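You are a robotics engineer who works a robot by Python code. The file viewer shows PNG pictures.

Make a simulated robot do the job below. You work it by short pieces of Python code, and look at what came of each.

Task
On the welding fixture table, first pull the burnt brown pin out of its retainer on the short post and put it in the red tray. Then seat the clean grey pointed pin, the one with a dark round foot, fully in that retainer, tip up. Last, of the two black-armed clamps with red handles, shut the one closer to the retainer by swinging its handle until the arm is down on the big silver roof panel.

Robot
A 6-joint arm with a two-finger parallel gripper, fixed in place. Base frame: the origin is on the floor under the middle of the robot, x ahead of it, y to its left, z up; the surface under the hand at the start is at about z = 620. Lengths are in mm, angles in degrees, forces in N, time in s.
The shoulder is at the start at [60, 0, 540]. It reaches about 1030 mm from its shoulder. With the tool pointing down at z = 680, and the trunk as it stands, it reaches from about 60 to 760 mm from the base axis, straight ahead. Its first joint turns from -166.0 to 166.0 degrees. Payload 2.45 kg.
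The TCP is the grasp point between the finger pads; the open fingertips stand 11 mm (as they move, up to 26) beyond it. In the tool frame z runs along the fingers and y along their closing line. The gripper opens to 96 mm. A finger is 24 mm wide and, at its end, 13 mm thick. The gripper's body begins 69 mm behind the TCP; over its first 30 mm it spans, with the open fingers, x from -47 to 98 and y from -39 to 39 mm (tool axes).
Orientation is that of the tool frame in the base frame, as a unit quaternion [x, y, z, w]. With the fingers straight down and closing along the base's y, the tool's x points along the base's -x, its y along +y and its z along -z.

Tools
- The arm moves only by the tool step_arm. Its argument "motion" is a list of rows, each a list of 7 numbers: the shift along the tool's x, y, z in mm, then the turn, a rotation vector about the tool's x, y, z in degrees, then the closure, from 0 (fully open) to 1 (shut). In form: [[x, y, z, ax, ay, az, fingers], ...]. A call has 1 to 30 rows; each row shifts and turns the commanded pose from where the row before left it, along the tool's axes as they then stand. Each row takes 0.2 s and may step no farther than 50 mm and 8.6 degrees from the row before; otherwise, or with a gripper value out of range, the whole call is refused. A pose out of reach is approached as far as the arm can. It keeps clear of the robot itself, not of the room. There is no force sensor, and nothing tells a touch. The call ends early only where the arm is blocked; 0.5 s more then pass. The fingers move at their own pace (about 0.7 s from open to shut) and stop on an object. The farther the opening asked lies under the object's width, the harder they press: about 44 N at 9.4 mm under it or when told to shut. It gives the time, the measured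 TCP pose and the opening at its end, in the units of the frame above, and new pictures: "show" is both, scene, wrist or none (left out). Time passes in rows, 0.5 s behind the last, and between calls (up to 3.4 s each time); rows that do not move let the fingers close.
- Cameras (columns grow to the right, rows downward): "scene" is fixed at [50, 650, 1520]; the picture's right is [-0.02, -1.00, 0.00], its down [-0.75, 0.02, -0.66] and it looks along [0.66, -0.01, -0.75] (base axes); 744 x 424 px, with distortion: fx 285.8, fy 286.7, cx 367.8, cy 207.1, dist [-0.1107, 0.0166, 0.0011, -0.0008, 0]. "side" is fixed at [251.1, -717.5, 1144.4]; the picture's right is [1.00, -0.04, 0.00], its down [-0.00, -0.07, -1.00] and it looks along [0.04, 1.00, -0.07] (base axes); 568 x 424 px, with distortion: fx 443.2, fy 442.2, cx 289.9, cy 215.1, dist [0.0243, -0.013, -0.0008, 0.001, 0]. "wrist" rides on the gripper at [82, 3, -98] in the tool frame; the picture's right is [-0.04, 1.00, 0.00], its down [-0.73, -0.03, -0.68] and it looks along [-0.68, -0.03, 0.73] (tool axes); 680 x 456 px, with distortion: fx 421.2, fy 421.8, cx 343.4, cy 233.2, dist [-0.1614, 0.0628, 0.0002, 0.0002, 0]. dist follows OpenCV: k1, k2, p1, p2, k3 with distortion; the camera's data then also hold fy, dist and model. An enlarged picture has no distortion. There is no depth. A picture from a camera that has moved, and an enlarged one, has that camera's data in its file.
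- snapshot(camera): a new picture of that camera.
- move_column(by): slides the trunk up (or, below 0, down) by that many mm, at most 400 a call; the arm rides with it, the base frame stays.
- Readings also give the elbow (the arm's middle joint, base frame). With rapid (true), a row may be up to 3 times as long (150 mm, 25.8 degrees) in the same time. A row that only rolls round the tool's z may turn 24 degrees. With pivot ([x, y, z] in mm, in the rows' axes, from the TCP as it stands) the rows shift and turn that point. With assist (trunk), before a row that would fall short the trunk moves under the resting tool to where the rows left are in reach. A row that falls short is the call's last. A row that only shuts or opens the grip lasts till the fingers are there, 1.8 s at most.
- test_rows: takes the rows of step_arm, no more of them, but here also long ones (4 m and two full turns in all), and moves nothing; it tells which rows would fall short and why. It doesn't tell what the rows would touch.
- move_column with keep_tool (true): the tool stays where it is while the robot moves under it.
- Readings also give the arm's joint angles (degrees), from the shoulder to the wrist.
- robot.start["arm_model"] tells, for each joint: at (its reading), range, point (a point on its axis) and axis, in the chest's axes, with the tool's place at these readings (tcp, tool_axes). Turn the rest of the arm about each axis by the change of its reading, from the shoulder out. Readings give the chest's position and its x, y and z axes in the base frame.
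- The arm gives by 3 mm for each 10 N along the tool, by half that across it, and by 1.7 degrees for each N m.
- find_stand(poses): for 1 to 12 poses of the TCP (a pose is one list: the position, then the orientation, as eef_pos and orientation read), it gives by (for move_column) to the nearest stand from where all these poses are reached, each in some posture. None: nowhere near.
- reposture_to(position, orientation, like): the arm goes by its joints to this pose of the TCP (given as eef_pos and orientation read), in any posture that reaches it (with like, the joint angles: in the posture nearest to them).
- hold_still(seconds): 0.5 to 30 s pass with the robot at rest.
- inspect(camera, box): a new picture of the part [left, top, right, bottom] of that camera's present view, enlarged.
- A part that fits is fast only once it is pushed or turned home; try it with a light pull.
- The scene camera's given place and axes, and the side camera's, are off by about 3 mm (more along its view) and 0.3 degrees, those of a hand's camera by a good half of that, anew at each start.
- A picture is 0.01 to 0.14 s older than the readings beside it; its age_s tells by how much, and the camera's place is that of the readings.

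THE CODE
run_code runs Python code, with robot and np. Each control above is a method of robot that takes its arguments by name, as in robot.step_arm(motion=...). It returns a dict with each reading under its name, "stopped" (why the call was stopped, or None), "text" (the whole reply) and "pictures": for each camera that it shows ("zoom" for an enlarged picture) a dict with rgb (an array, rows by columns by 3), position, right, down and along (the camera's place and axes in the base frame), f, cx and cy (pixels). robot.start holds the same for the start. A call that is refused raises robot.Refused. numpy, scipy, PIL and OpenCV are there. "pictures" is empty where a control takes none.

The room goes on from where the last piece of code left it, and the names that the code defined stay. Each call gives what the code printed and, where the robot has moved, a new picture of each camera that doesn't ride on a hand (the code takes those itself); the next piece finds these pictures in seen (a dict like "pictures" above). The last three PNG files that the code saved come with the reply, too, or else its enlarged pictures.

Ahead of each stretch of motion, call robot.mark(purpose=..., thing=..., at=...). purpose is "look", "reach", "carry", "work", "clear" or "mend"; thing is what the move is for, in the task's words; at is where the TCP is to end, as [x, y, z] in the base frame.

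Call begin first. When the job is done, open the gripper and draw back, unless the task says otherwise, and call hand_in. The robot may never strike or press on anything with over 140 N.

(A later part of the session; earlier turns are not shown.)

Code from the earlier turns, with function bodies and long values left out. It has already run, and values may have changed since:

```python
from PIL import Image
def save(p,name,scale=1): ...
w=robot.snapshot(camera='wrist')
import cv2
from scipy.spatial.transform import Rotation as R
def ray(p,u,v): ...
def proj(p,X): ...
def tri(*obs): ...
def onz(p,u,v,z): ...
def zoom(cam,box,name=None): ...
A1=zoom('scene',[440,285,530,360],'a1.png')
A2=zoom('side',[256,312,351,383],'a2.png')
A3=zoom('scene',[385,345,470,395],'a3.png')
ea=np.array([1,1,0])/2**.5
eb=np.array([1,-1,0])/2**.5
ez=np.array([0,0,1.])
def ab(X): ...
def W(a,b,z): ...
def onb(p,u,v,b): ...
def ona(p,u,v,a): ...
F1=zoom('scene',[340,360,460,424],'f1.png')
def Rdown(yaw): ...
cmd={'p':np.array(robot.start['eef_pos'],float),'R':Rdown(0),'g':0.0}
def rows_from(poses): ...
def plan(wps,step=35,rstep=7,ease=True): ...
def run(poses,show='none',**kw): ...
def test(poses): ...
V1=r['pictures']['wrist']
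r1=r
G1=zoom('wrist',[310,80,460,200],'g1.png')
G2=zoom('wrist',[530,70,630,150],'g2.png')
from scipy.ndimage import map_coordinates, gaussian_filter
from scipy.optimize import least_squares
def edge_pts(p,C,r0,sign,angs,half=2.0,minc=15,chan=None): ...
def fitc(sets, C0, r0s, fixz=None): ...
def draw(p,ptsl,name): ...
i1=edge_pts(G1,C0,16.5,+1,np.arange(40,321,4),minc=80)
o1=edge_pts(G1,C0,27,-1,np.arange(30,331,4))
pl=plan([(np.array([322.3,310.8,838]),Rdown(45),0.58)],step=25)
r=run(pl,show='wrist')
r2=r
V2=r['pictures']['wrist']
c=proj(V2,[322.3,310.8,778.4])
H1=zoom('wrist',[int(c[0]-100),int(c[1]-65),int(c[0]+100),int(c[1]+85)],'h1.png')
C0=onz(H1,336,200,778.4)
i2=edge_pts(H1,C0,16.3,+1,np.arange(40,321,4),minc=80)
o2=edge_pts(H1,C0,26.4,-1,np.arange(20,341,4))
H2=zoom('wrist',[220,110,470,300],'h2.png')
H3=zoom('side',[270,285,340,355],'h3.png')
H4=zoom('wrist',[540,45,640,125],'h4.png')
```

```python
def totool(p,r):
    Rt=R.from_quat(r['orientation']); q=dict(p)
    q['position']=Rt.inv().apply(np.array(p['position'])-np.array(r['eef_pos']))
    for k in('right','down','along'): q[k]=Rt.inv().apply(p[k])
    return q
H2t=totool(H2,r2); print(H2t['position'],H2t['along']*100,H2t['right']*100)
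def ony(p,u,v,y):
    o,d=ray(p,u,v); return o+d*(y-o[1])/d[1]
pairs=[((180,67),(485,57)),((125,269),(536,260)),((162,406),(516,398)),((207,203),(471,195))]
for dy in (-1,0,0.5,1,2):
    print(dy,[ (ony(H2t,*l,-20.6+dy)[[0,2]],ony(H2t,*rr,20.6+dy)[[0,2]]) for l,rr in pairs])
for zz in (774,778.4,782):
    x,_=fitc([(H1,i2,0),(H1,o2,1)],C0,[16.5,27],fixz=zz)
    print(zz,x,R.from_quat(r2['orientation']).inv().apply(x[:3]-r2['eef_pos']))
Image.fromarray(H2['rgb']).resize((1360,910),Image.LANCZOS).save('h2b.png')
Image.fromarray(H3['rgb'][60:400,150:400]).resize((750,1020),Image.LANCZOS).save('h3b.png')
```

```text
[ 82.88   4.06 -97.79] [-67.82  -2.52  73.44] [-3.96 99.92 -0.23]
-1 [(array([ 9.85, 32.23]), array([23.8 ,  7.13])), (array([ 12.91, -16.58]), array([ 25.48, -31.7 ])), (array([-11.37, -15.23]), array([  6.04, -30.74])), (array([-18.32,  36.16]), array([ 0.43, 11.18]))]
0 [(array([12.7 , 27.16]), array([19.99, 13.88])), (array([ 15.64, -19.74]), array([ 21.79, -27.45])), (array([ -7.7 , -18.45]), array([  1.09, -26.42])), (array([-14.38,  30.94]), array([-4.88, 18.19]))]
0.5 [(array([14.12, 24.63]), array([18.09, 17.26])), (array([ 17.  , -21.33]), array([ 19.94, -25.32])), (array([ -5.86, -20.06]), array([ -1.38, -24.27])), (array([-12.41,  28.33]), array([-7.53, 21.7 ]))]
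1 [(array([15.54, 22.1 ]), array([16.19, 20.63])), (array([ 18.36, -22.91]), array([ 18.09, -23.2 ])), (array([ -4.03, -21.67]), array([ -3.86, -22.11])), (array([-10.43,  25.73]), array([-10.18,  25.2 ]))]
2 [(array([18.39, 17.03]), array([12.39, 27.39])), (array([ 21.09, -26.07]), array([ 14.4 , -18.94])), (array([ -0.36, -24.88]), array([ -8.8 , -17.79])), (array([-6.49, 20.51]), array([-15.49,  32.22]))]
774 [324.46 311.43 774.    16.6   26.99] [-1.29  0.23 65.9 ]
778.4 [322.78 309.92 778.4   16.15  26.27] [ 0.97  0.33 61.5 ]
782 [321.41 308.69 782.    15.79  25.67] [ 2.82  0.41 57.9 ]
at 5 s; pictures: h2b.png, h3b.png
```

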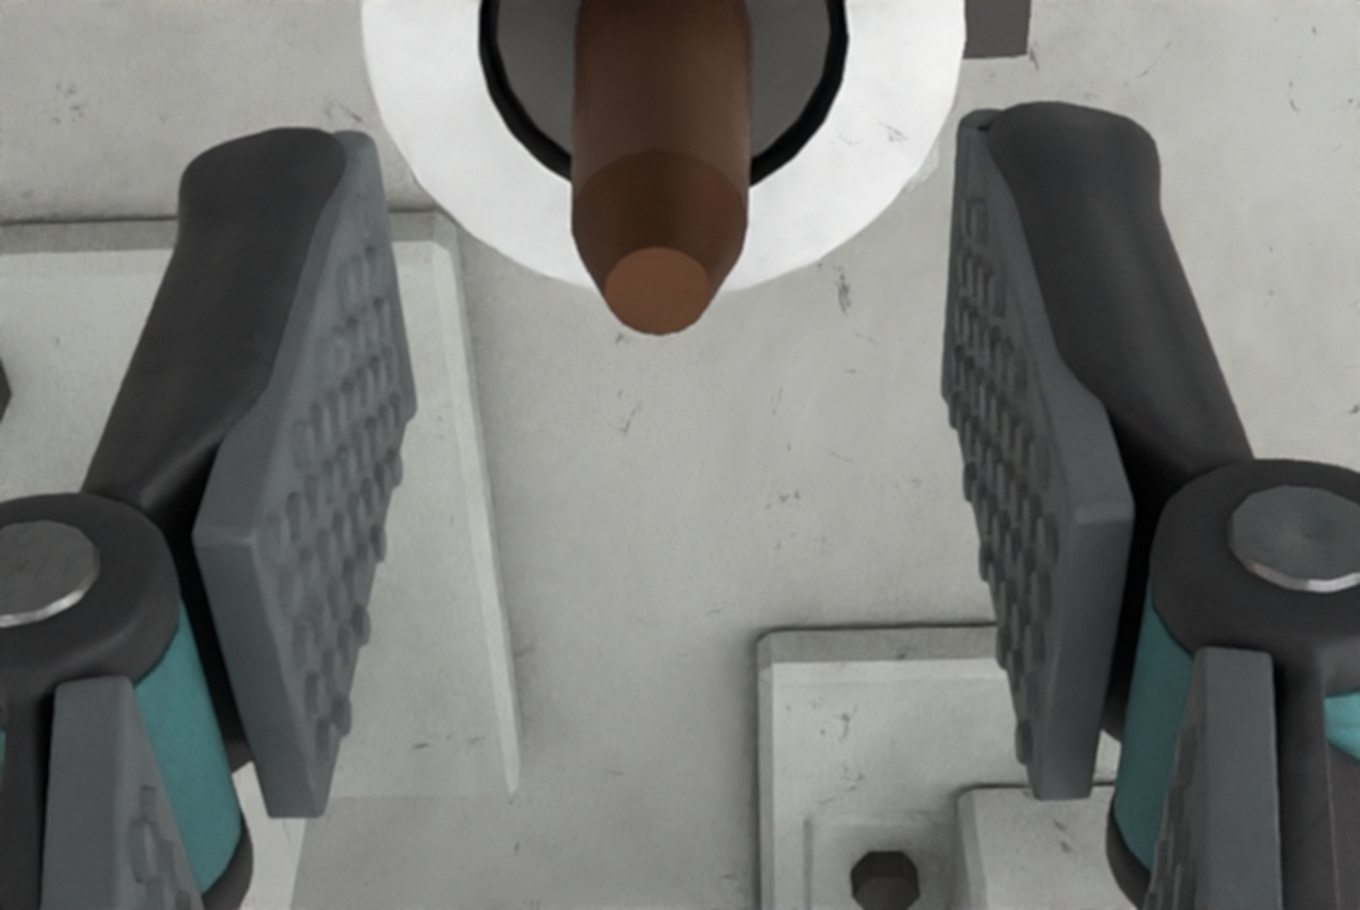

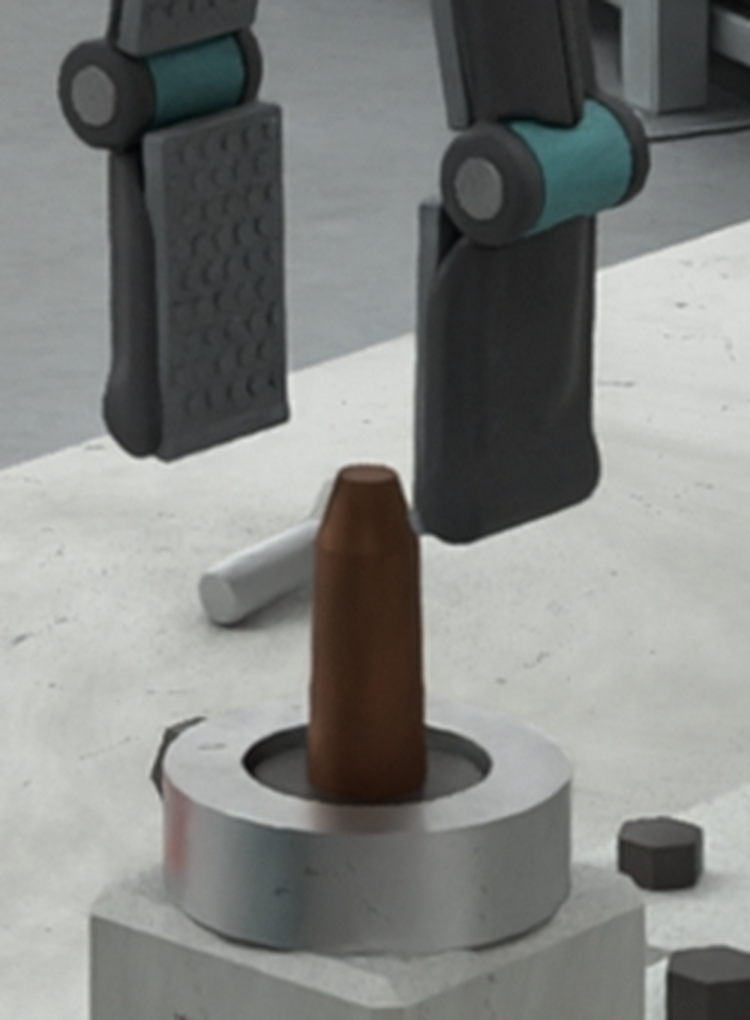

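```python
tgt=cmd['p']+cmd['R'].apply([-2.2,-0.7,31.5])
mid=cmd['p']+cmd['R'].apply([-2.0,-0.7,14])
pl=plan([(mid,Rdown(45),0.63),(tgt,Rdown(45),0.70)],step=14)
robot.mark(purpose='reach',thing='burnt brown pin',at=[float(x) for x in tgt])
r=run(pl,show='wrist'); r3=r
V3=r['pictures']['wrist']
c=proj(V3,[324.5,311.5,775]); print(c)
I1=zoom('wrist',[int(c[0]-110),int(c[1]-75),int(c[0]+110),int(c[1]+95)],'i1.png')
I2=zoom('side',[270,285,340,355],'i2.png')
I3=zoom('scene',[455,275,545,350],'i3.png')
```

```text
t 6.2 pos [323.6, 312.9, 809.1] err [-0.75  1.04  2.6 ] rot err [-0.26  0.02  0.03] w 28.2 stopped None J [-49.9, -1.4, 0.0, 86.5, -0.1, 95.1, 4.8]
[341.07 155.49]
at 6 s; pictures: scene, side, i1.png, i2.png, i3.png
```

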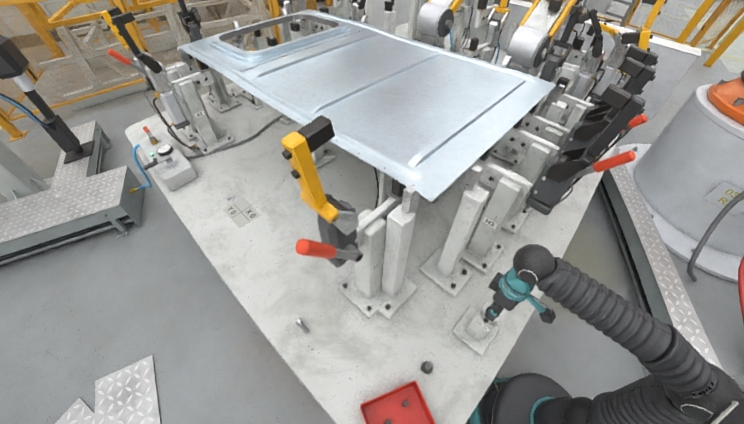

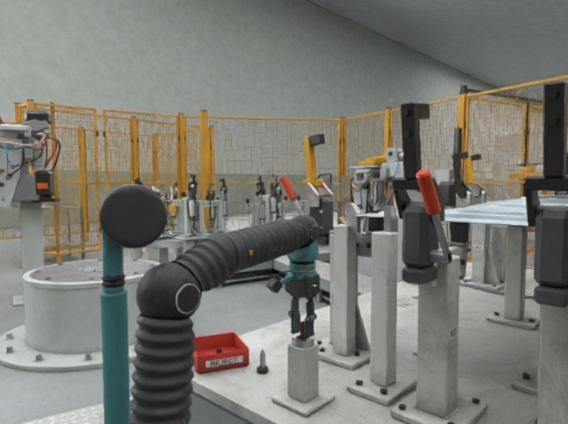

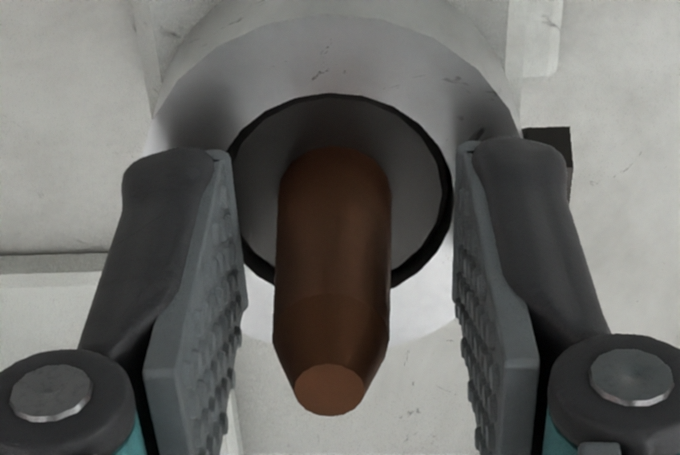

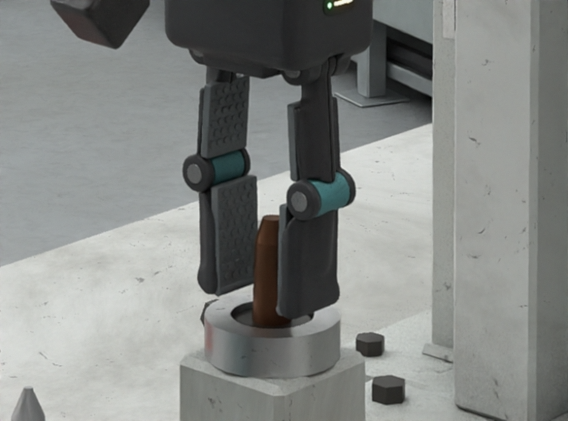

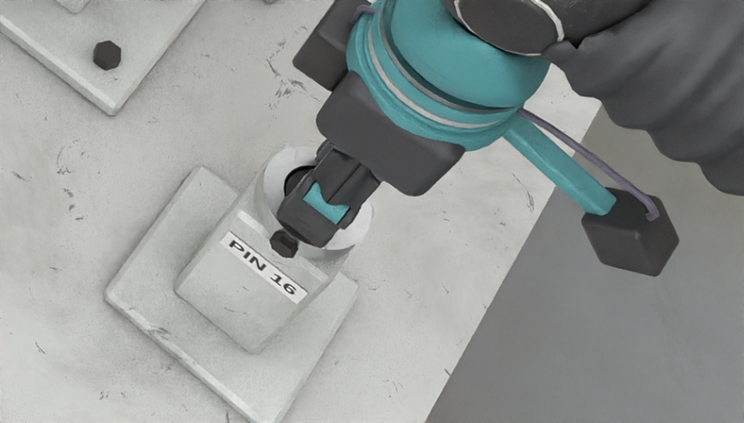

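```python
C0=onz(I1,338,200,776); print(C0)
i3=edge_pts(I1,C0,16.4,+1,np.r_[np.arange(36,60,3),np.arange(110,250,4),np.arange(300,325,3)],minc=25); o3=edge_pts(I1,C0,26.7,-1,np.r_[np.arange(20,35,3),np.arange(325,341,3)],minc=8)
draw(I1,[i3,o3],'d.png')
for zz in (772,774,776,778):
    x,e=fitc([(I1,i3,0)],C0,[16.5],fixz=zz)
    print(zz,x,e,R.from_quat(r3['orientation']).inv().apply(x[:3]-r3['eef_pos']))
print('tip',tri((I1,329,389),(H1,332,355)),tri((I1,329,389),(G1,345.5,400.5)))
I1t=totool(I1,r3)
pairs=[((229,153),(459,144)),((174,372),(506,362)),((246,287),(453,280))]
for dy in (0.5,1,1.5):
    print(dy,[ (ony(I1t,*l,-15.2+dy)[[0,2]],ony(I1t,*rr,15.2+dy)[[0,2]]) for l,rr in pairs])
print(robot.snapshot(camera='wrist').keys())
Image.fromarray(I2['rgb'][130:400,160:380]).resize((880,1080),Image.LANCZOS).save('h3b.png')
```

```text
[323.29 309.95 776.  ]
772 [325.96 311.64 772.    16.85] 0.0413422280025415 [-0.91 -2.45 37.1 ]
774 [325.03 310.83 774.    16.6 ] 0.04082655440897298 [ 0.34 -2.38 35.11]
776 [324.1  310.01 776.    16.35] 0.04020956437435075 [ 1.58 -2.3  33.11]
778 [323.17 309.19 778.    16.09] 0.03959138509741322 [ 2.83 -2.23 31.12]
tip (array([324.22, 310.41, 814.14]), [0.4, 0.4]) (array([319.88, 306.78, 821.58]), [0.9, 0.9])
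0.5 [(array([14.69, 24.66]), array([ 3.19, 45.45])), (array([ 21.91, -25.41]), array([ 11.46, -13.12])), (array([-5.93, 24.84]), array([-22.72,  47.98]))]
1 [(array([16.67, 21.13]), array([ 0.18, 50.85])), (array([ 23.67, -27.48]), array([ 8.76, -9.95])), (array([-3.36, 21.3 ]), array([-26.72,  53.48]))]
1.5 [(array([18.64, 17.6 ]), array([-2.84, 56.25])), (array([ 25.44, -29.56]), array([ 6.06, -6.77])), (array([-0.79, 17.76]), array([-30.72,  58.97]))]
dict_keys(['stopped', 'text', 'taken', 'pictures'])
at 6 s; pictures: d.png, h3b.png
```

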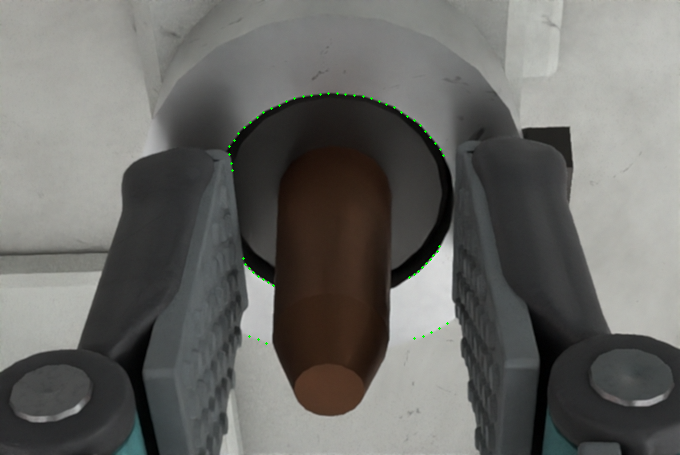

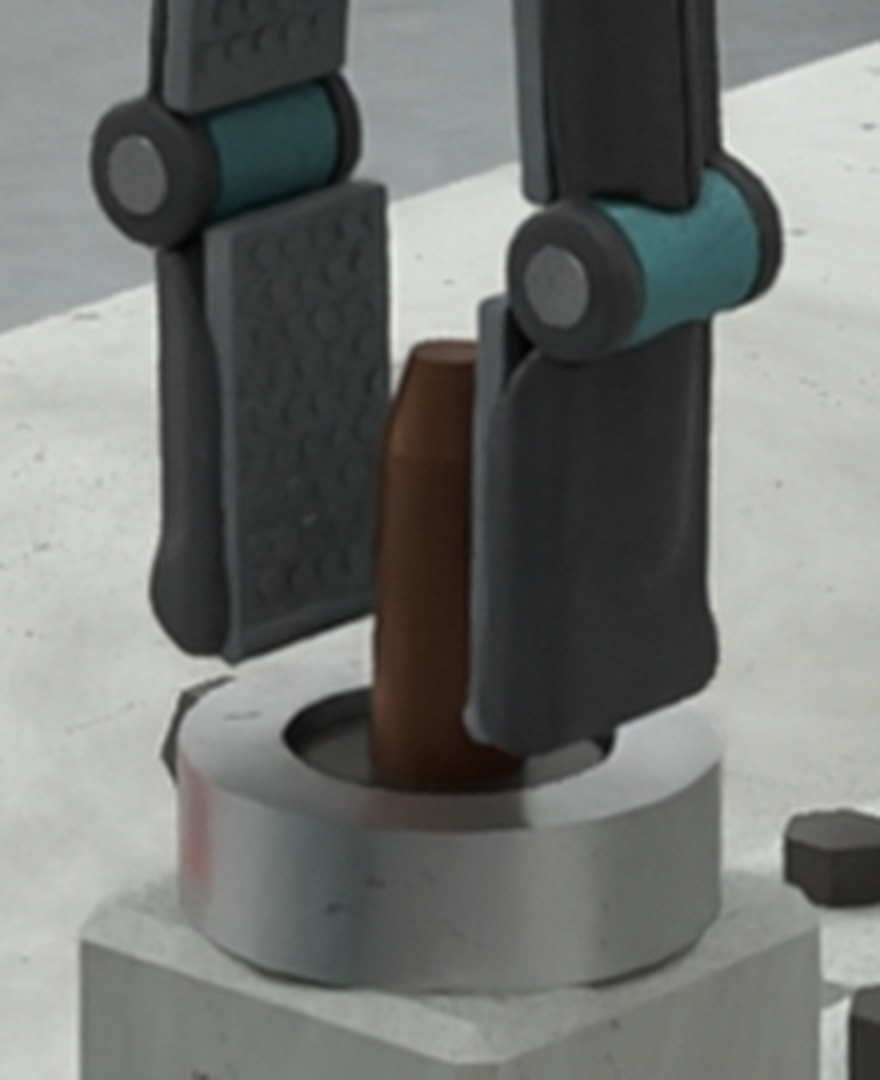

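```python
ts=[totool(w['pictures']['wrist'],robot.start),totool(V1,r1),totool(V2,r2),totool(V3,r3)]
np.set_printoptions(precision=3,suppress=True)
for t in ts: print(t['position'],t['right'],t['down'],t['along'])
Mx=np.array([np.mean([t[k] for t in ts],0) for k in('right','down','along')]); U,_,Vt=np.linalg.svd(Mx); Mx=U@Vt
CAM={'position':np.array([82.3,3.0,-98.0]),'right':Mx[0],'down':Mx[1],'along':Mx[2]}
def canon(p): q=dict(p); q.update(CAM); return q
np.set_printoptions(precision=2,suppress=True)
for nm,p,prs,hw in (('H2',H2,[((180,67),(485,57)),((125,269),(536,260)),((162,406),(516,398)),((207,203),(471,195))],21.4),('I1',I1,pairs,15.2)):
    q=canon(p)
    for l,rr in prs:
        s=least_squares(lambda x:ony(q,*l,-hw+x[0])[[0,2]]-ony(q,*rr,hw+x[0])[[0,2]],[0.])
        print(nm,s.x,ony(q,*l,-hw+s.x[0]),ony(q,*rr,hw+s.x[0]))
def fit_tool(p,pts,rad,x0):
    q=canon(p); D=np.array([ray(q,*uv)[1] for uv in pts]); O=q['position']
    def res(x):
        X=O+D*((x[2]-O[2])/D[:,2])[:,None]; return np.hypot(X[:,0]-x[0],X[:,1]-x[1])-rad
    s=least_squares(res,x0,loss='soft_l1',f_scale=0.1); return s.x,round(float(np.median(abs(s.fun))),3)
for rad in (16.3,16.5,16.7):
    print(rad,fit_tool(G1,i1,rad,[-30,20,100]),fit_tool(H1,i2,rad,[0,0,60]),fit_tool(I1,i3,rad,[0,0,35]))
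```

```text
[ 83.6     2.699 -99.495] [-0.04   0.999  0.003] [-0.733 -0.027 -0.68 ] [-0.679 -0.029  0.733]
[ 82.344   5.188 -98.45 ] [-0.04   0.999 -0.002] [-0.733 -0.031 -0.679] [-0.679 -0.026  0.734]
[ 82.879   4.063 -97.789] [-0.04   0.999 -0.002] [-0.734 -0.031 -0.679] [-0.678 -0.025  0.734]
[ 82.704   2.514 -96.929] [-0.039  0.999 -0.   ] [-0.734 -0.029 -0.678] [-0.678 -0.026  0.735]
H2 [-0.31] [ 12.65 -21.71  25.89] [12.55 21.09 25.83]
H2 [-0.34] [ 15.26 -21.74 -20.27] [ 14.99  21.06 -20.5 ]
H2 [-0.31] [ -7.88 -21.71 -19.09] [ -7.99  21.09 -19.22]
H2 [-0.41] [-14.53 -21.81  30.07] [-14.59  20.99  30.02]
I1 [-0.23] [  9.58 -15.43  31.73] [ 9.67 14.97 31.78]
I1 [-0.22] [ 17.31 -15.42 -21.67] [ 17.3   14.98 -21.68]
I1 [-0.35] [-13.05 -15.55  32.74] [-13.02  14.85  32.77]
16.3 (array([-37.33,  19.76, 102.54]), 0.034) (array([-0.38, -1.1 , 62.72]), 0.034) (array([ 1.43, -1.85, 31.37]), 0.041)
16.5 (array([-38.8 ,  19.97, 105.  ]), 0.035) (array([-1.4 , -1.15, 64.69]), 0.035) (array([ 0.44, -1.91, 32.96]), 0.041)
16.7 (array([-40.27,  20.17, 107.46]), 0.035) (array([-2.41, -1.2 , 66.66]), 0.035) (array([-0.55, -1.97, 34.54]), 0.041)
at 6 s; pictures: none, as the robot has not moved
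```

```python
CAM['position']=np.array([82.3,3.3,-98.0])
tgt=cmd['p']+cmd['R'].apply([-0.3,-1.4,0])
robot.mark(purpose='reach',thing='burnt brown pin',at=[float(x) for x in tgt])
r=run([(tgt,Rdown(45),0.76),(tgt,Rdown(45),1.0)],show='wrist'); r4=r
print(cmd['p'])
J1=zoom('wrist',[231,80,451,250],'j1.png')
J2=zoom('side',[270,285,340,355],'j2.png')
p_brown=cmd['p'].copy()
```

```text
t 6.9 pos [325.2, 312.6, 807.9] err [-0.35  1.52  1.4 ] rot err [-0.26  0.02  0.03] w 15.2 stopped None J [-49.7, -1.4, 0.0, 86.5, -0.1, 95.1, 4.7]
[325.55 311.08 806.5 ]
at 7 s; pictures: scene, side, j1.png, j2.png
```

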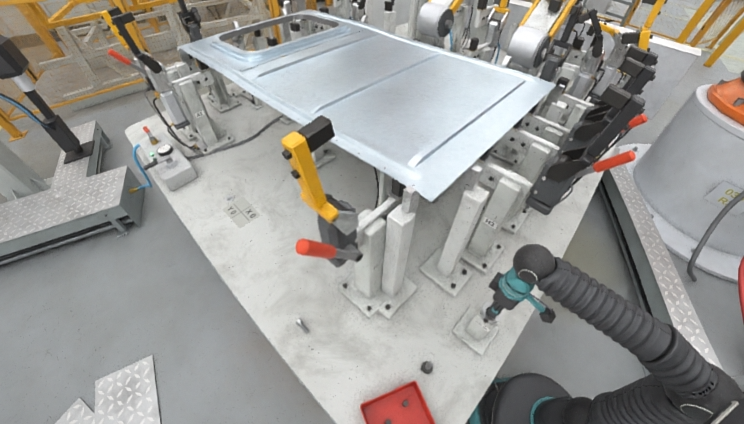

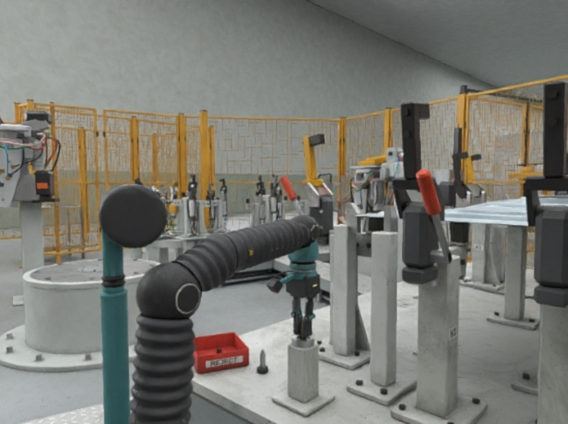

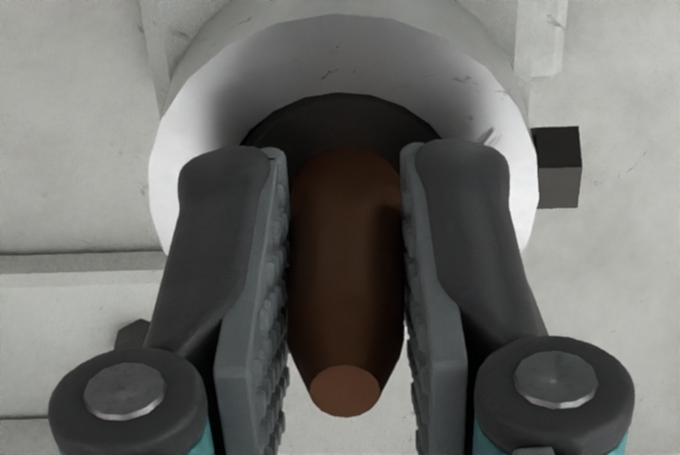

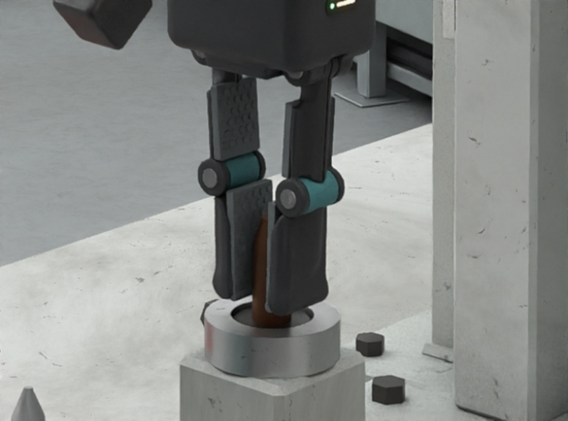

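```python
p0=cmd['p'].copy()
dz=[2,5,9,13,18,24,31,38,42]
robot.mark(purpose='work',thing='burnt brown pin',at=[float(x) for x in p0+ez*42])
r=run([(p0+ez*d,Rdown(45),1.0) for d in dz],show='wrist'); r5=r
K1=zoom('wrist',[231,40,451,250],'k1.png')
K2=zoom('side',[270,285,340,355],'k2.png')
K3=zoom('scene',[455,275,545,350],'k3.png')
```

```text
t 9.1 pos [326.0, 311.7, 849.5] err [0.45 0.62 1.  ] rot err [-0.26  0.02  0.03] w 15.2 stopped None J [-49.7, 0.1, 0.0, 78.4, -0.1, 101.7, 4.7]
at 9 s; pictures: scene, side, k1.png, k2.png, k3.png
```

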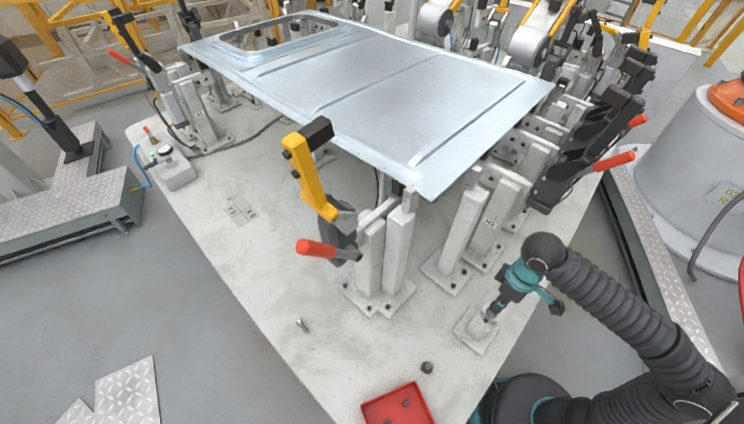

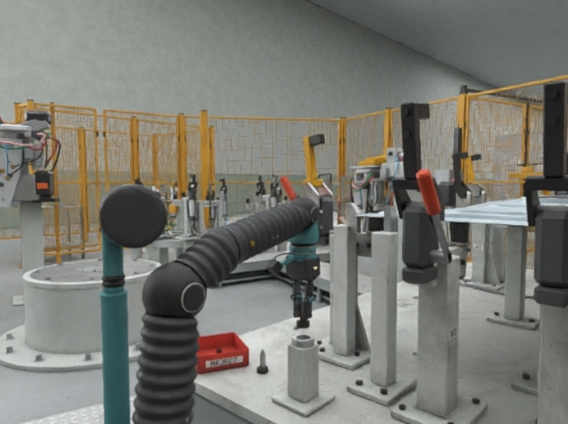

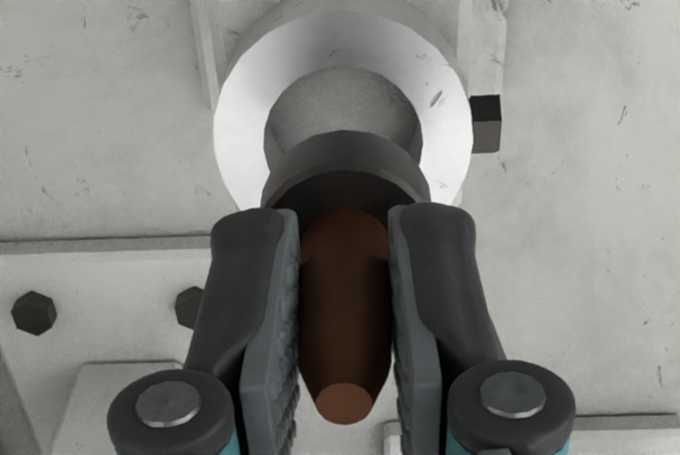

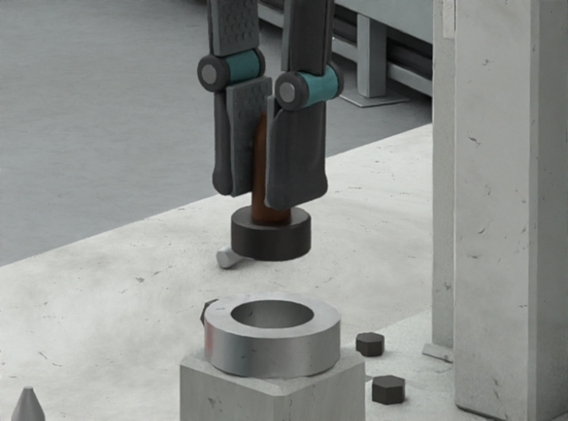

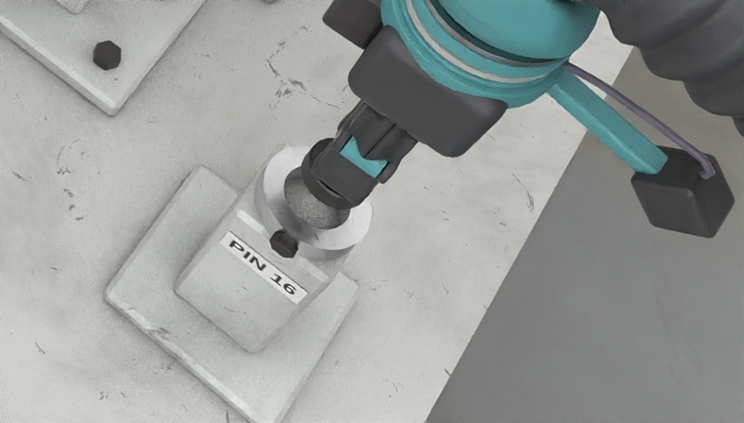

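```python
K4=zoom('wrist',[280,90,410,180])
K5=zoom('wrist',[270,35,420,135])
pl=plan([(np.array([285,375,852.]),Rdown(45),1),(np.array([185,510,815.]),Rdown(45),1),(np.array([122,586,745.]),Rdown(45),1)],step=38)
robot.mark(purpose='carry',thing='burnt brown pin',at=[122,586,745])
r=run(pl,show='wrist'); r6=r
V6=r['pictures']['wrist']; save(V6,'v6.png',1.5)
L2=zoom('side',[180,290,300,390],'l2.png')
L3=zoom('scene',[340,340,480,424],'l3.png')
```

```text
t 11.8 pos [119.6, 587.0, 745.6] err [-2.4  1.   0.6] rot err [0.   0.   0.03] w 15.2 stopped None J [-84.2, 24.5, 0.0, 61.6, 0.0, 93.9, 39.1]
at 12 s; pictures: scene, side, v6.png, l2.png, l3.png
```

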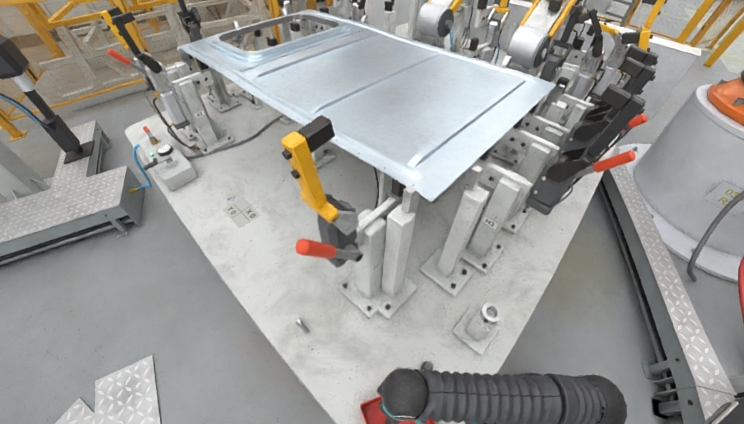

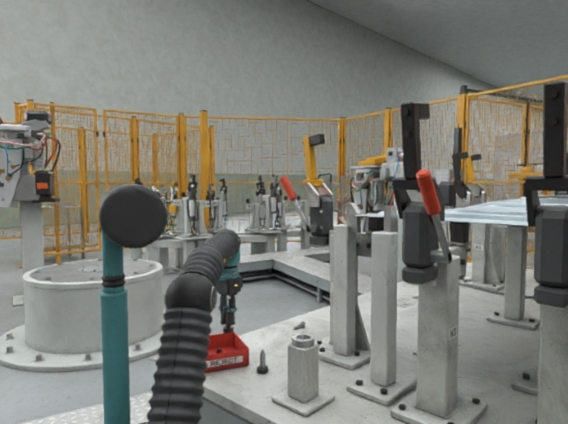

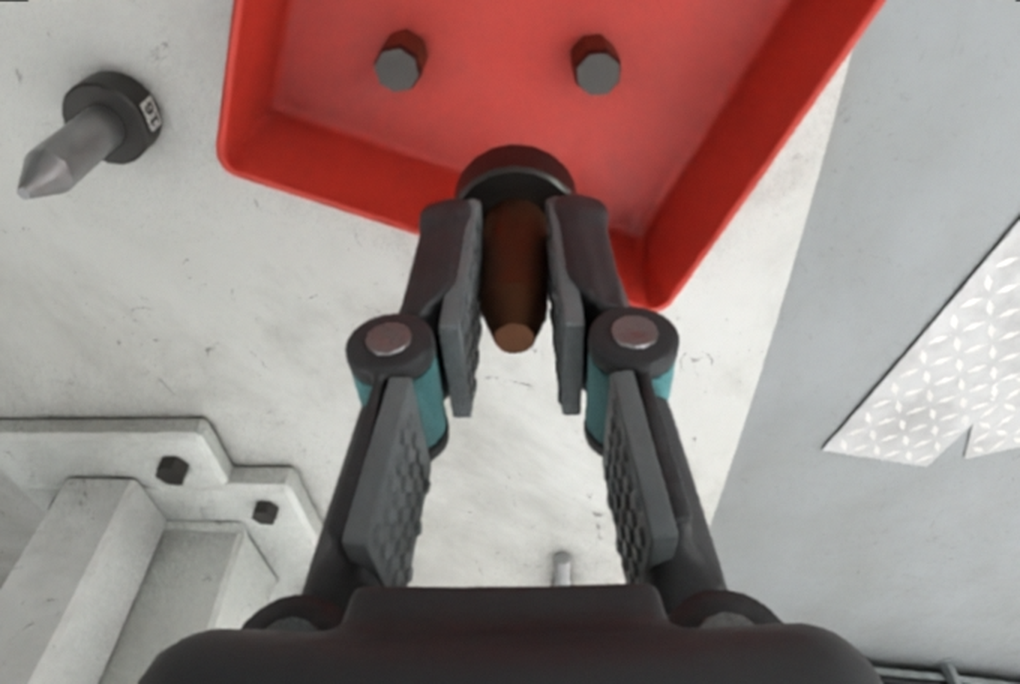

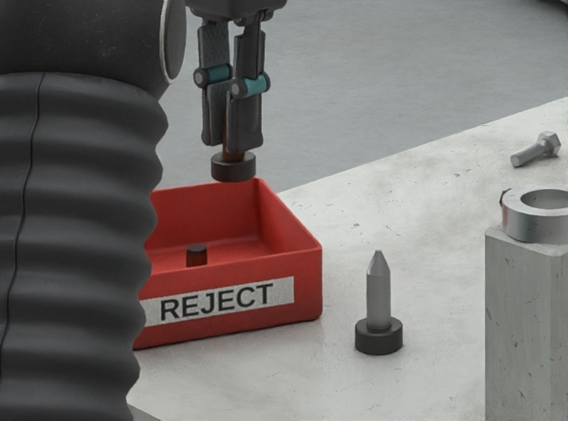

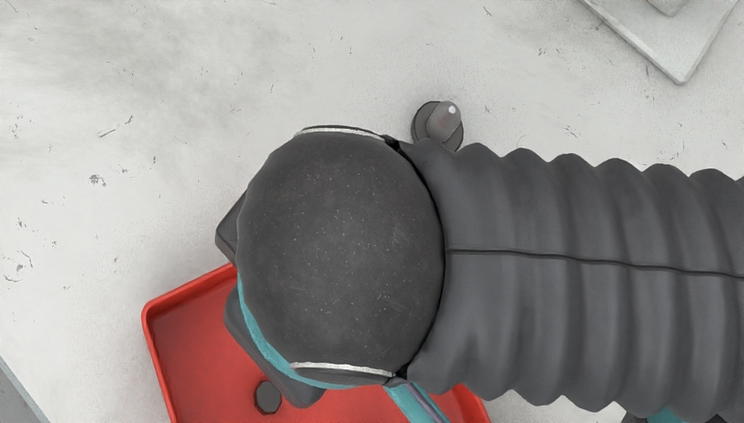

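```python
M1=zoom('wrist',[0,35,125,145],'m1.png')
print('grey tip',tri((V6,24/1.5,193/1.5),(G2,456,354),(H4,490,387)))
for uv in [(398,69),(598,73)]: print('cap',onz(V6,uv[0]/1.5,uv[1]/1.5,640))
for uv in [(275,112),(640,238)]: print('floor corner',onz(V6,uv[0]/1.5,uv[1]/1.5,623))
for uv in [(225,168),(660,305)]: print('rim corner',onz(V6,uv[0]/1.5,uv[1]/1.5,672))
print('floor corner tri',tri((V6,275/1.5,112/1.5),(F1,428,162)))
print('foot bottom from side',L2['f'])
for uv,X in [((233,176),[120,587]),((379,345),[222,477])]:
    o,d=ray(L2,*uv); print(o+d*(X[1]-o[1])/d[1])
```

```text
grey tip (array([222.85, 478.17, 684.06]), [1.0, 0.9, 0.6])
cap [133.85 548.02 640.  ]
cap [ 91.49 596.2  640.  ]
floor corner [182.53 524.4  623.  ]
floor corner [128.65 664.68 623.  ]
rim corner [181.15 522.57 672.  ]
rim corner [126.33 661.5  672.  ]
floor corner tri (array([169.74, 527.55, 644.31]), [2.7, 2.7])
foot bottom from side 1869.9
[119.92 587.   702.06]
[225.13 477.   624.79]
at 12 s; pictures: m1.png
```

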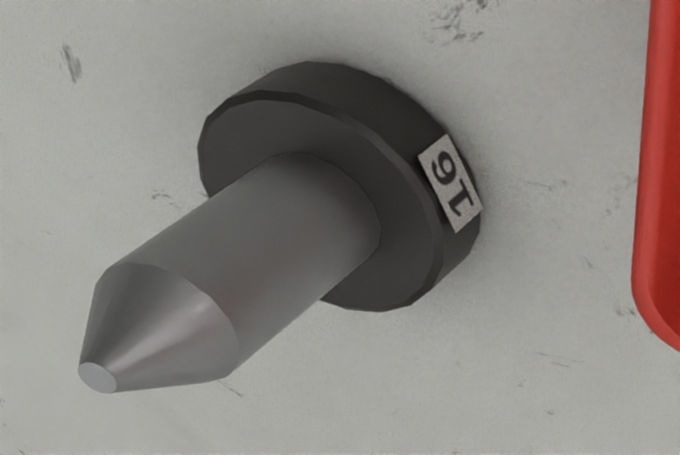

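```python
pts=[[121.7,586,733],[121.4,586,712],[121.2,586,692],[121,586,679],[121,586,673],[121,586,670.5]]
robot.mark(purpose='carry',thing='burnt brown pin',at=[121,586,670.5])
r=run([(np.array(p,float),Rdown(45),1) for p in pts],show='wrist'); r7=r
N1=zoom('wrist',[200,40,480,250],'n1.png')
N2=zoom('side',[180,290,300,390],'n2.png')
```

```text
t 13.2 pos [119.2, 587.4, 671.7] err [-1.8  1.4  1.2] rot err [ 0.04 -0.11  0.03] w 15.2 stopped None J [-84.1, 23.7, 0.0, 74.0, 0.0, 82.3, 39.1]
at 13 s; pictures: scene, side, n1.png, n2.png
```

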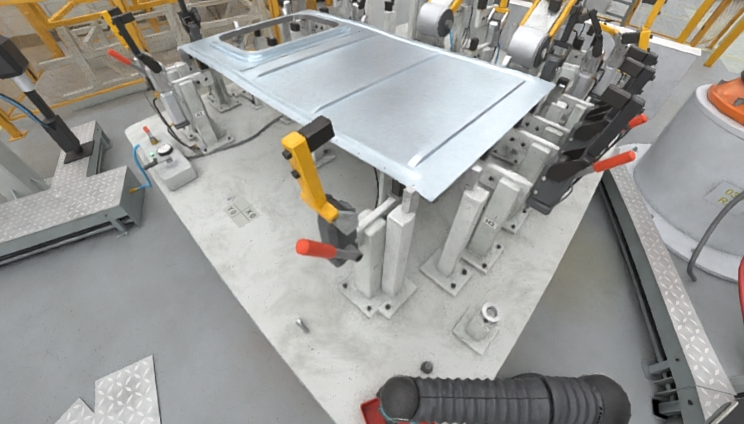

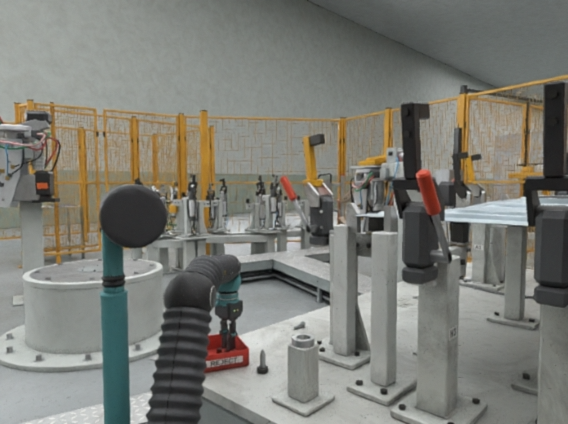

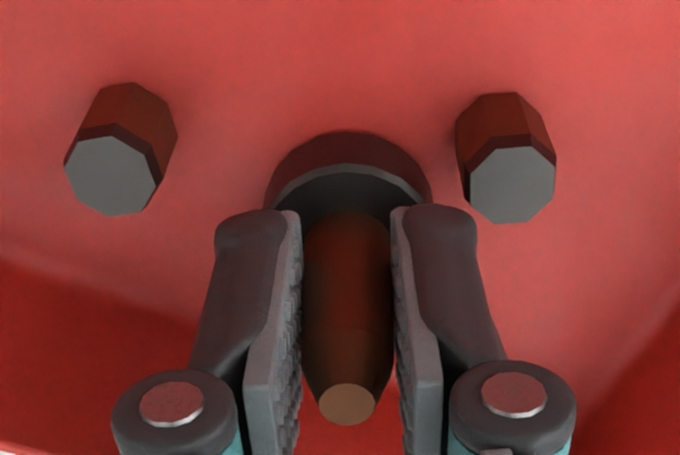

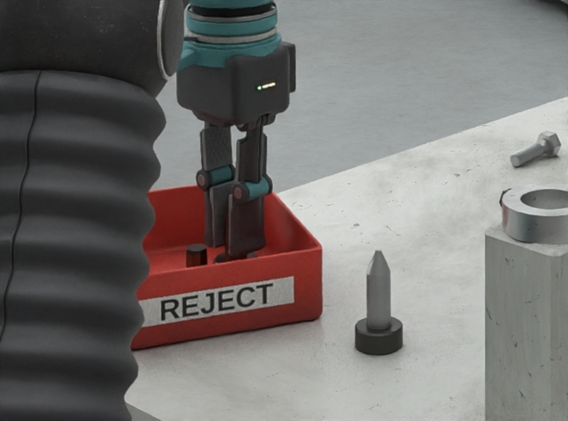

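```python
print('cap top',tri((V6,398/1.5,69/1.5),(N1,110,176)),tri((V6,598/1.5,73/1.5),(N1,512,185)))
robot.mark(purpose='clear',thing='burnt brown pin',at=[121,586,715])
p0=cmd['p'].copy()
r=run([(p0,Rdown(45),0.68),(p0+ez*4,Rdown(45),0.68),(p0+ez*20,Rdown(45),0.68),(p0+ez*42,Rdown(45),0.68)])
pl=plan([(np.array([140,566,733.]),Rdown(45),0.65),(np.array([200,502,735.]),Rdown(45),0.6),(np.array([223,478,716.]),Rdown(45),0.6)],step=32)
robot.mark(purpose='reach',thing='clean grey pointed pin',at=[223,478,716])
r=run(pl,show='wrist'); r8=r
V8=r['pictures']['wrist']; save(V8,'v8.png',1.5)
O1=zoom('wrist',[260,30,430,210],'o1.png')
O2=zoom('side',[215,310,310,385],'o2.png')
```

```text
cap top (array([133.11, 548.19, 641.85]), [0.3, 0.3]) (array([ 90.27, 594.77, 645.08]), [0.5, 0.5])
t 14.9 pos [120.9, 586.3, 712.8] err [-0.1  0.3  0.3] rot err [0.   0.   0.03] w 30.5 stopped None J [-84.1, 23.7, 0.0, 67.6, 0.0, 88.6, 39.1]
t 16.7 pos [223.3, 477.6, 716.4] err [ 0.3 -0.4  0.4] rot err [0.17 0.19 0.03] w 38.3 stopped None J [-71.0, 11.0, 0.0, 85.4, 0.2, 83.6, 25.9]
at 17 s; pictures: scene, side, v8.png, o1.png, o2.png
```

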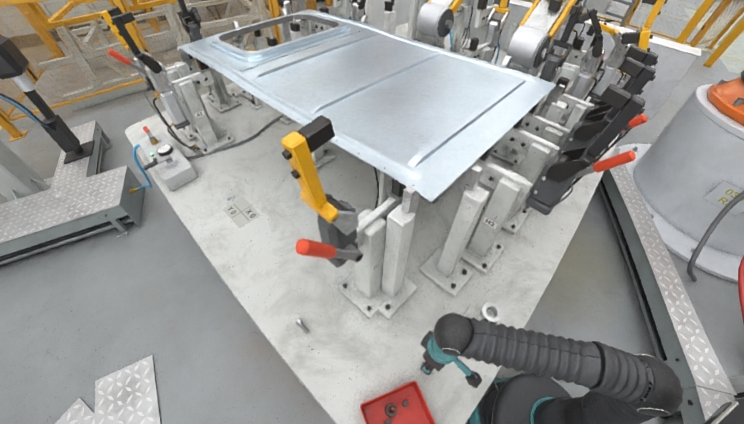

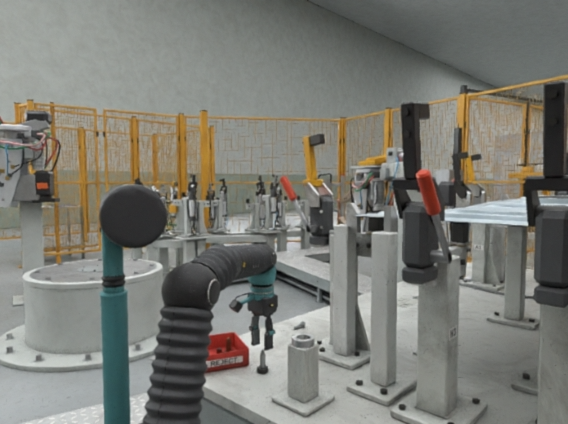

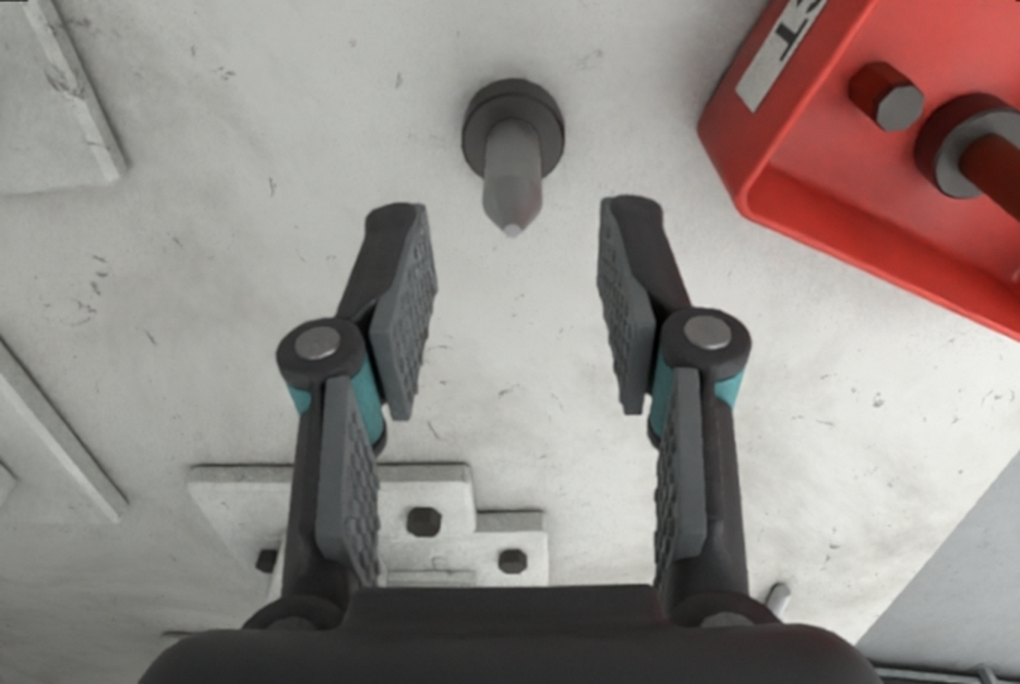

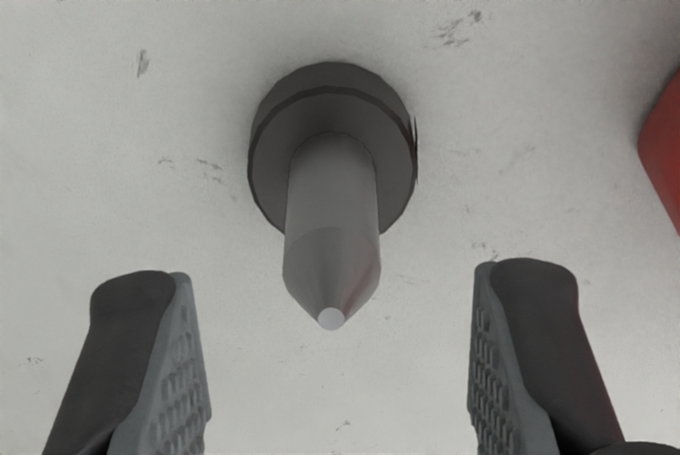

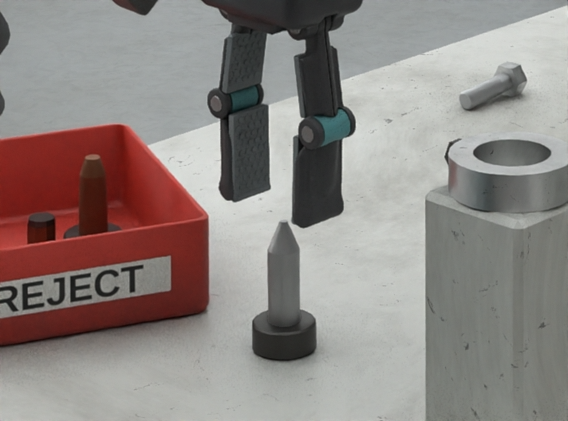

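```python
print('tip',tri((O1,331,318.5),(M1,97,377)),tri((O1,331,318.5),(M1,97,377),(G2,456,354),(H4,490,387)))
q=canon(O1)
for zz in (30,31,32,33,34): print(onz(q,331,318.5,zz))
def tedge(p,C,r0,sign,angs,half=1.5,minc=10):
    q=canon(p); im=p['rgb'].astype(float).mean(2); out=[]; rr=np.linspace(r0-half,r0+half,81)
    for a in np.radians(angs):
        d=np.array([np.cos(a),np.sin(a),0])   # angle 0 faces the camera
        uv=np.array([proj(q,C+d*x) for x in rr])
        if uv.min()<1 or uv[:,0].max()>im.shape[1]-2 or uv[:,1].max()>im.shape[0]-2: continue
        v=map_coordinates(im,[uv[:,1],uv[:,0]],order=1)
        g=np.gradient(gaussian_filter(v,2.5))*sign; i=int(np.argmax(g))
        if 4<i<76 and (v[min(i+12,80)]-v[max(i-12,0)])*sign>minc: out.append(uv[i])
    return np.array(out)
Cb=onz(q,331,318.5,32)*[1,1,0]+[0,0,96]
eb_=tedge(O1,Cb,16,+1,np.arange(-75,70,4),half=3)
Ct=Cb-[0,0,13.3]
et_=tedge(O1,Ct,16,+1,np.r_[np.arange(-145,-88,4),np.arange(110,146,4)],half=3)
draw(O1,[eb_,et_],'d.png')
print(fit_tool(O1,eb_,16,Cb),fit_tool(O1,et_,16,Ct))
```

```text
tip (array([223.17, 477.4 , 683.25]), [0.3, 0.3]) (array([222.95, 477.79, 684.23]), [0.6, 0.9, 1.1, 0.5])
[ 2.36 -0.53 30.  ]
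[ 1.73 -0.56 31.  ]
[ 1.11 -0.59 32.  ]
[ 0.48 -0.62 33.  ]
[-0.14 -0.65 34.  ]
(array([-0.37, -0.74, 97.43]), 0.039) (array([-0.8 , -0.74, 86.42]), 0.032)
at 17 s; pictures: d.png
```

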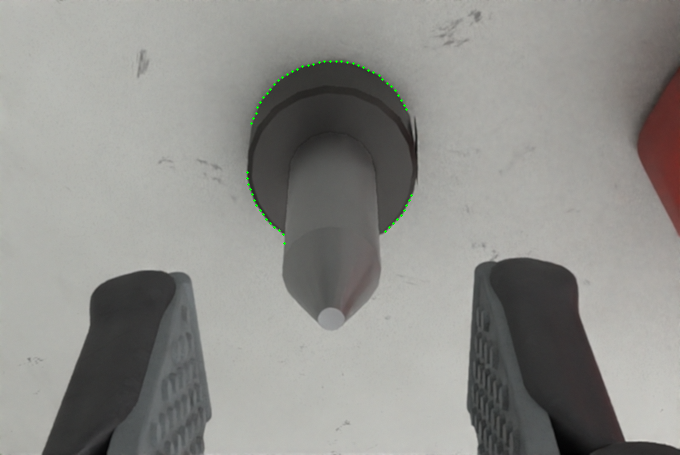

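```python
p0=cmd['p'].copy(); off=cmd['R'].apply([-0.5,-0.7,0])
robot.mark(purpose='reach',thing='clean grey pointed pin',at=[float(x) for x in p0+off-ez*48])
seq=[(8,.62),(22,.65),(36,.68),(45,.70),(48,.72),(48,.78),(48,1.0)]
r=run([(p0+off-ez*d,Rdown(45),g) for d,g in seq],show='wrist'); r9=r
P1=zoom('wrist',[231,80,451,250],'p1.png')
P2=zoom('side',[215,310,310,385],'p2.png')
```

```text
t 18.8 pos [223.4, 478.6, 669.1] err [-0.45  0.74  1.1 ] rot err [-0.04  0.11  0.03] w 16.1 stopped None J [-71.0, 11.5, 0.0, 91.6, 0.1, 76.9, 25.9]
at 19 s; pictures: scene, side, p1.png, p2.png
```

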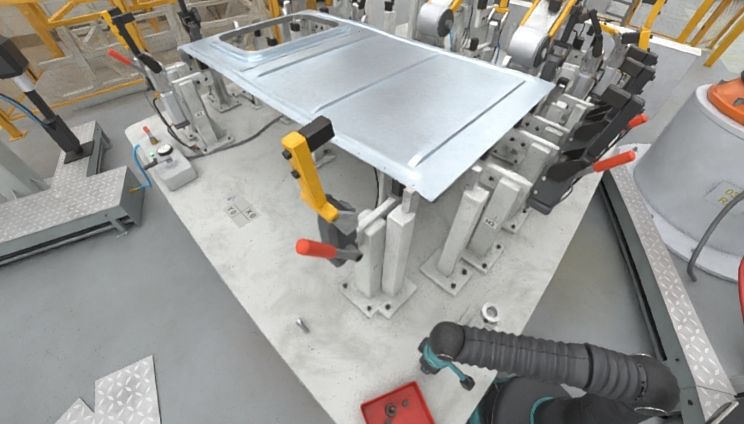

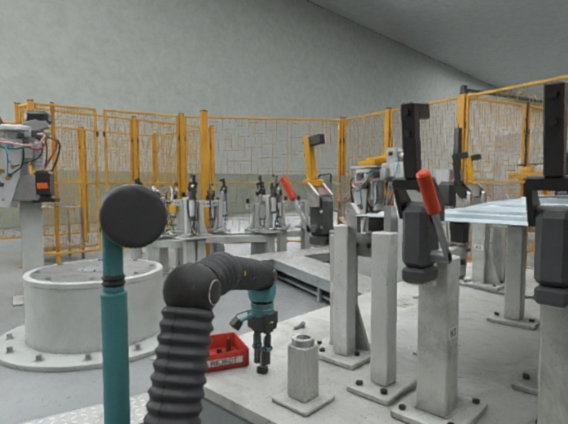

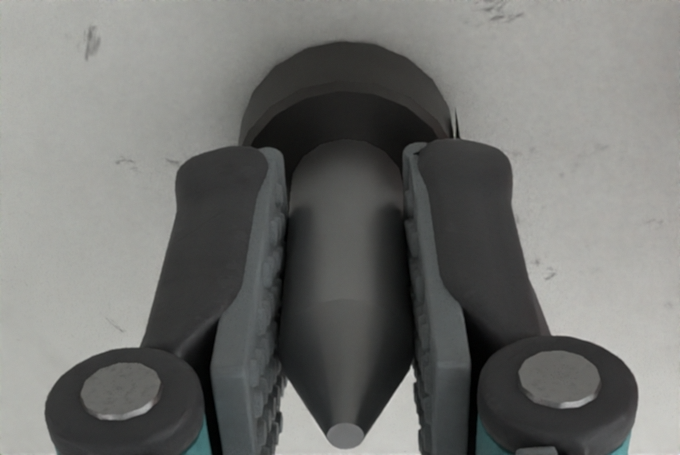

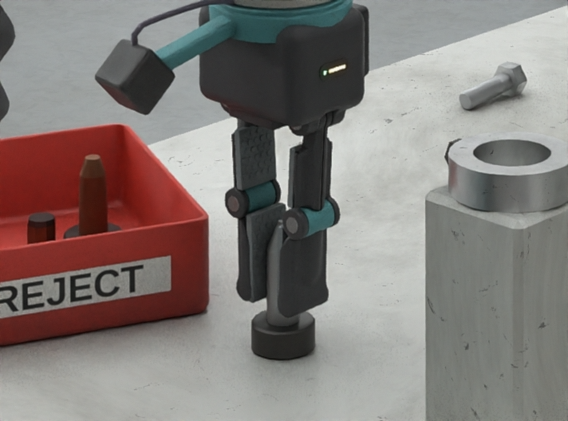

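```python
p0=cmd['p'].copy()
goal=np.array([p_brown[0],p_brown[1],835.])
pl=plan([(p0+ez*40,Rdown(45),1),(np.array([245,443,800.]),Rdown(45),1),(np.array([290,368,850.]),Rdown(45),1),(np.array([322,317,848.]),Rdown(45),1),(goal,Rdown(45),1)],step=30)
for q in pl: print(q[0])
robot.mark(purpose='carry',thing='clean grey pointed pin',at=[float(x) for x in goal])
r=run(pl,show='wrist'); r10=r
Q1=zoom('wrist',[256,50,436,200],'q1.png')
Q2=zoom('side',[270,285,340,355],'q2.png')
Q3=zoom('scene',[455,275,545,350],'q3.png')
Q4=zoom('wrist',[231,80,451,250])
```

```text
[223.85 477.86 682.65]
[223.88 477.8  711.03]
[226.9  472.84 739.73]
[233.49 462.   767.84]
[241.74 448.39 792.19]
[250.8  433.33 811.72]
[263.02 412.81 830.67]
[277.14 389.2  845.04]
[291.54 365.49 850.  ]
[308.37 338.73 849.54]
[322.1  316.83 847.96]
[325.55 311.08 835.  ]
t 21.6 pos [324.8, 313.6, 835.6] err [-0.75  2.52  0.6 ] rot err [-0.04  0.11  0.03] w 16.1 stopped None J [-49.6, -0.3, 0.0, 80.9, 0.1, 99.5, 4.5]
at 22 s; pictures: scene, side, q1.png, q2.png, q3.png
```

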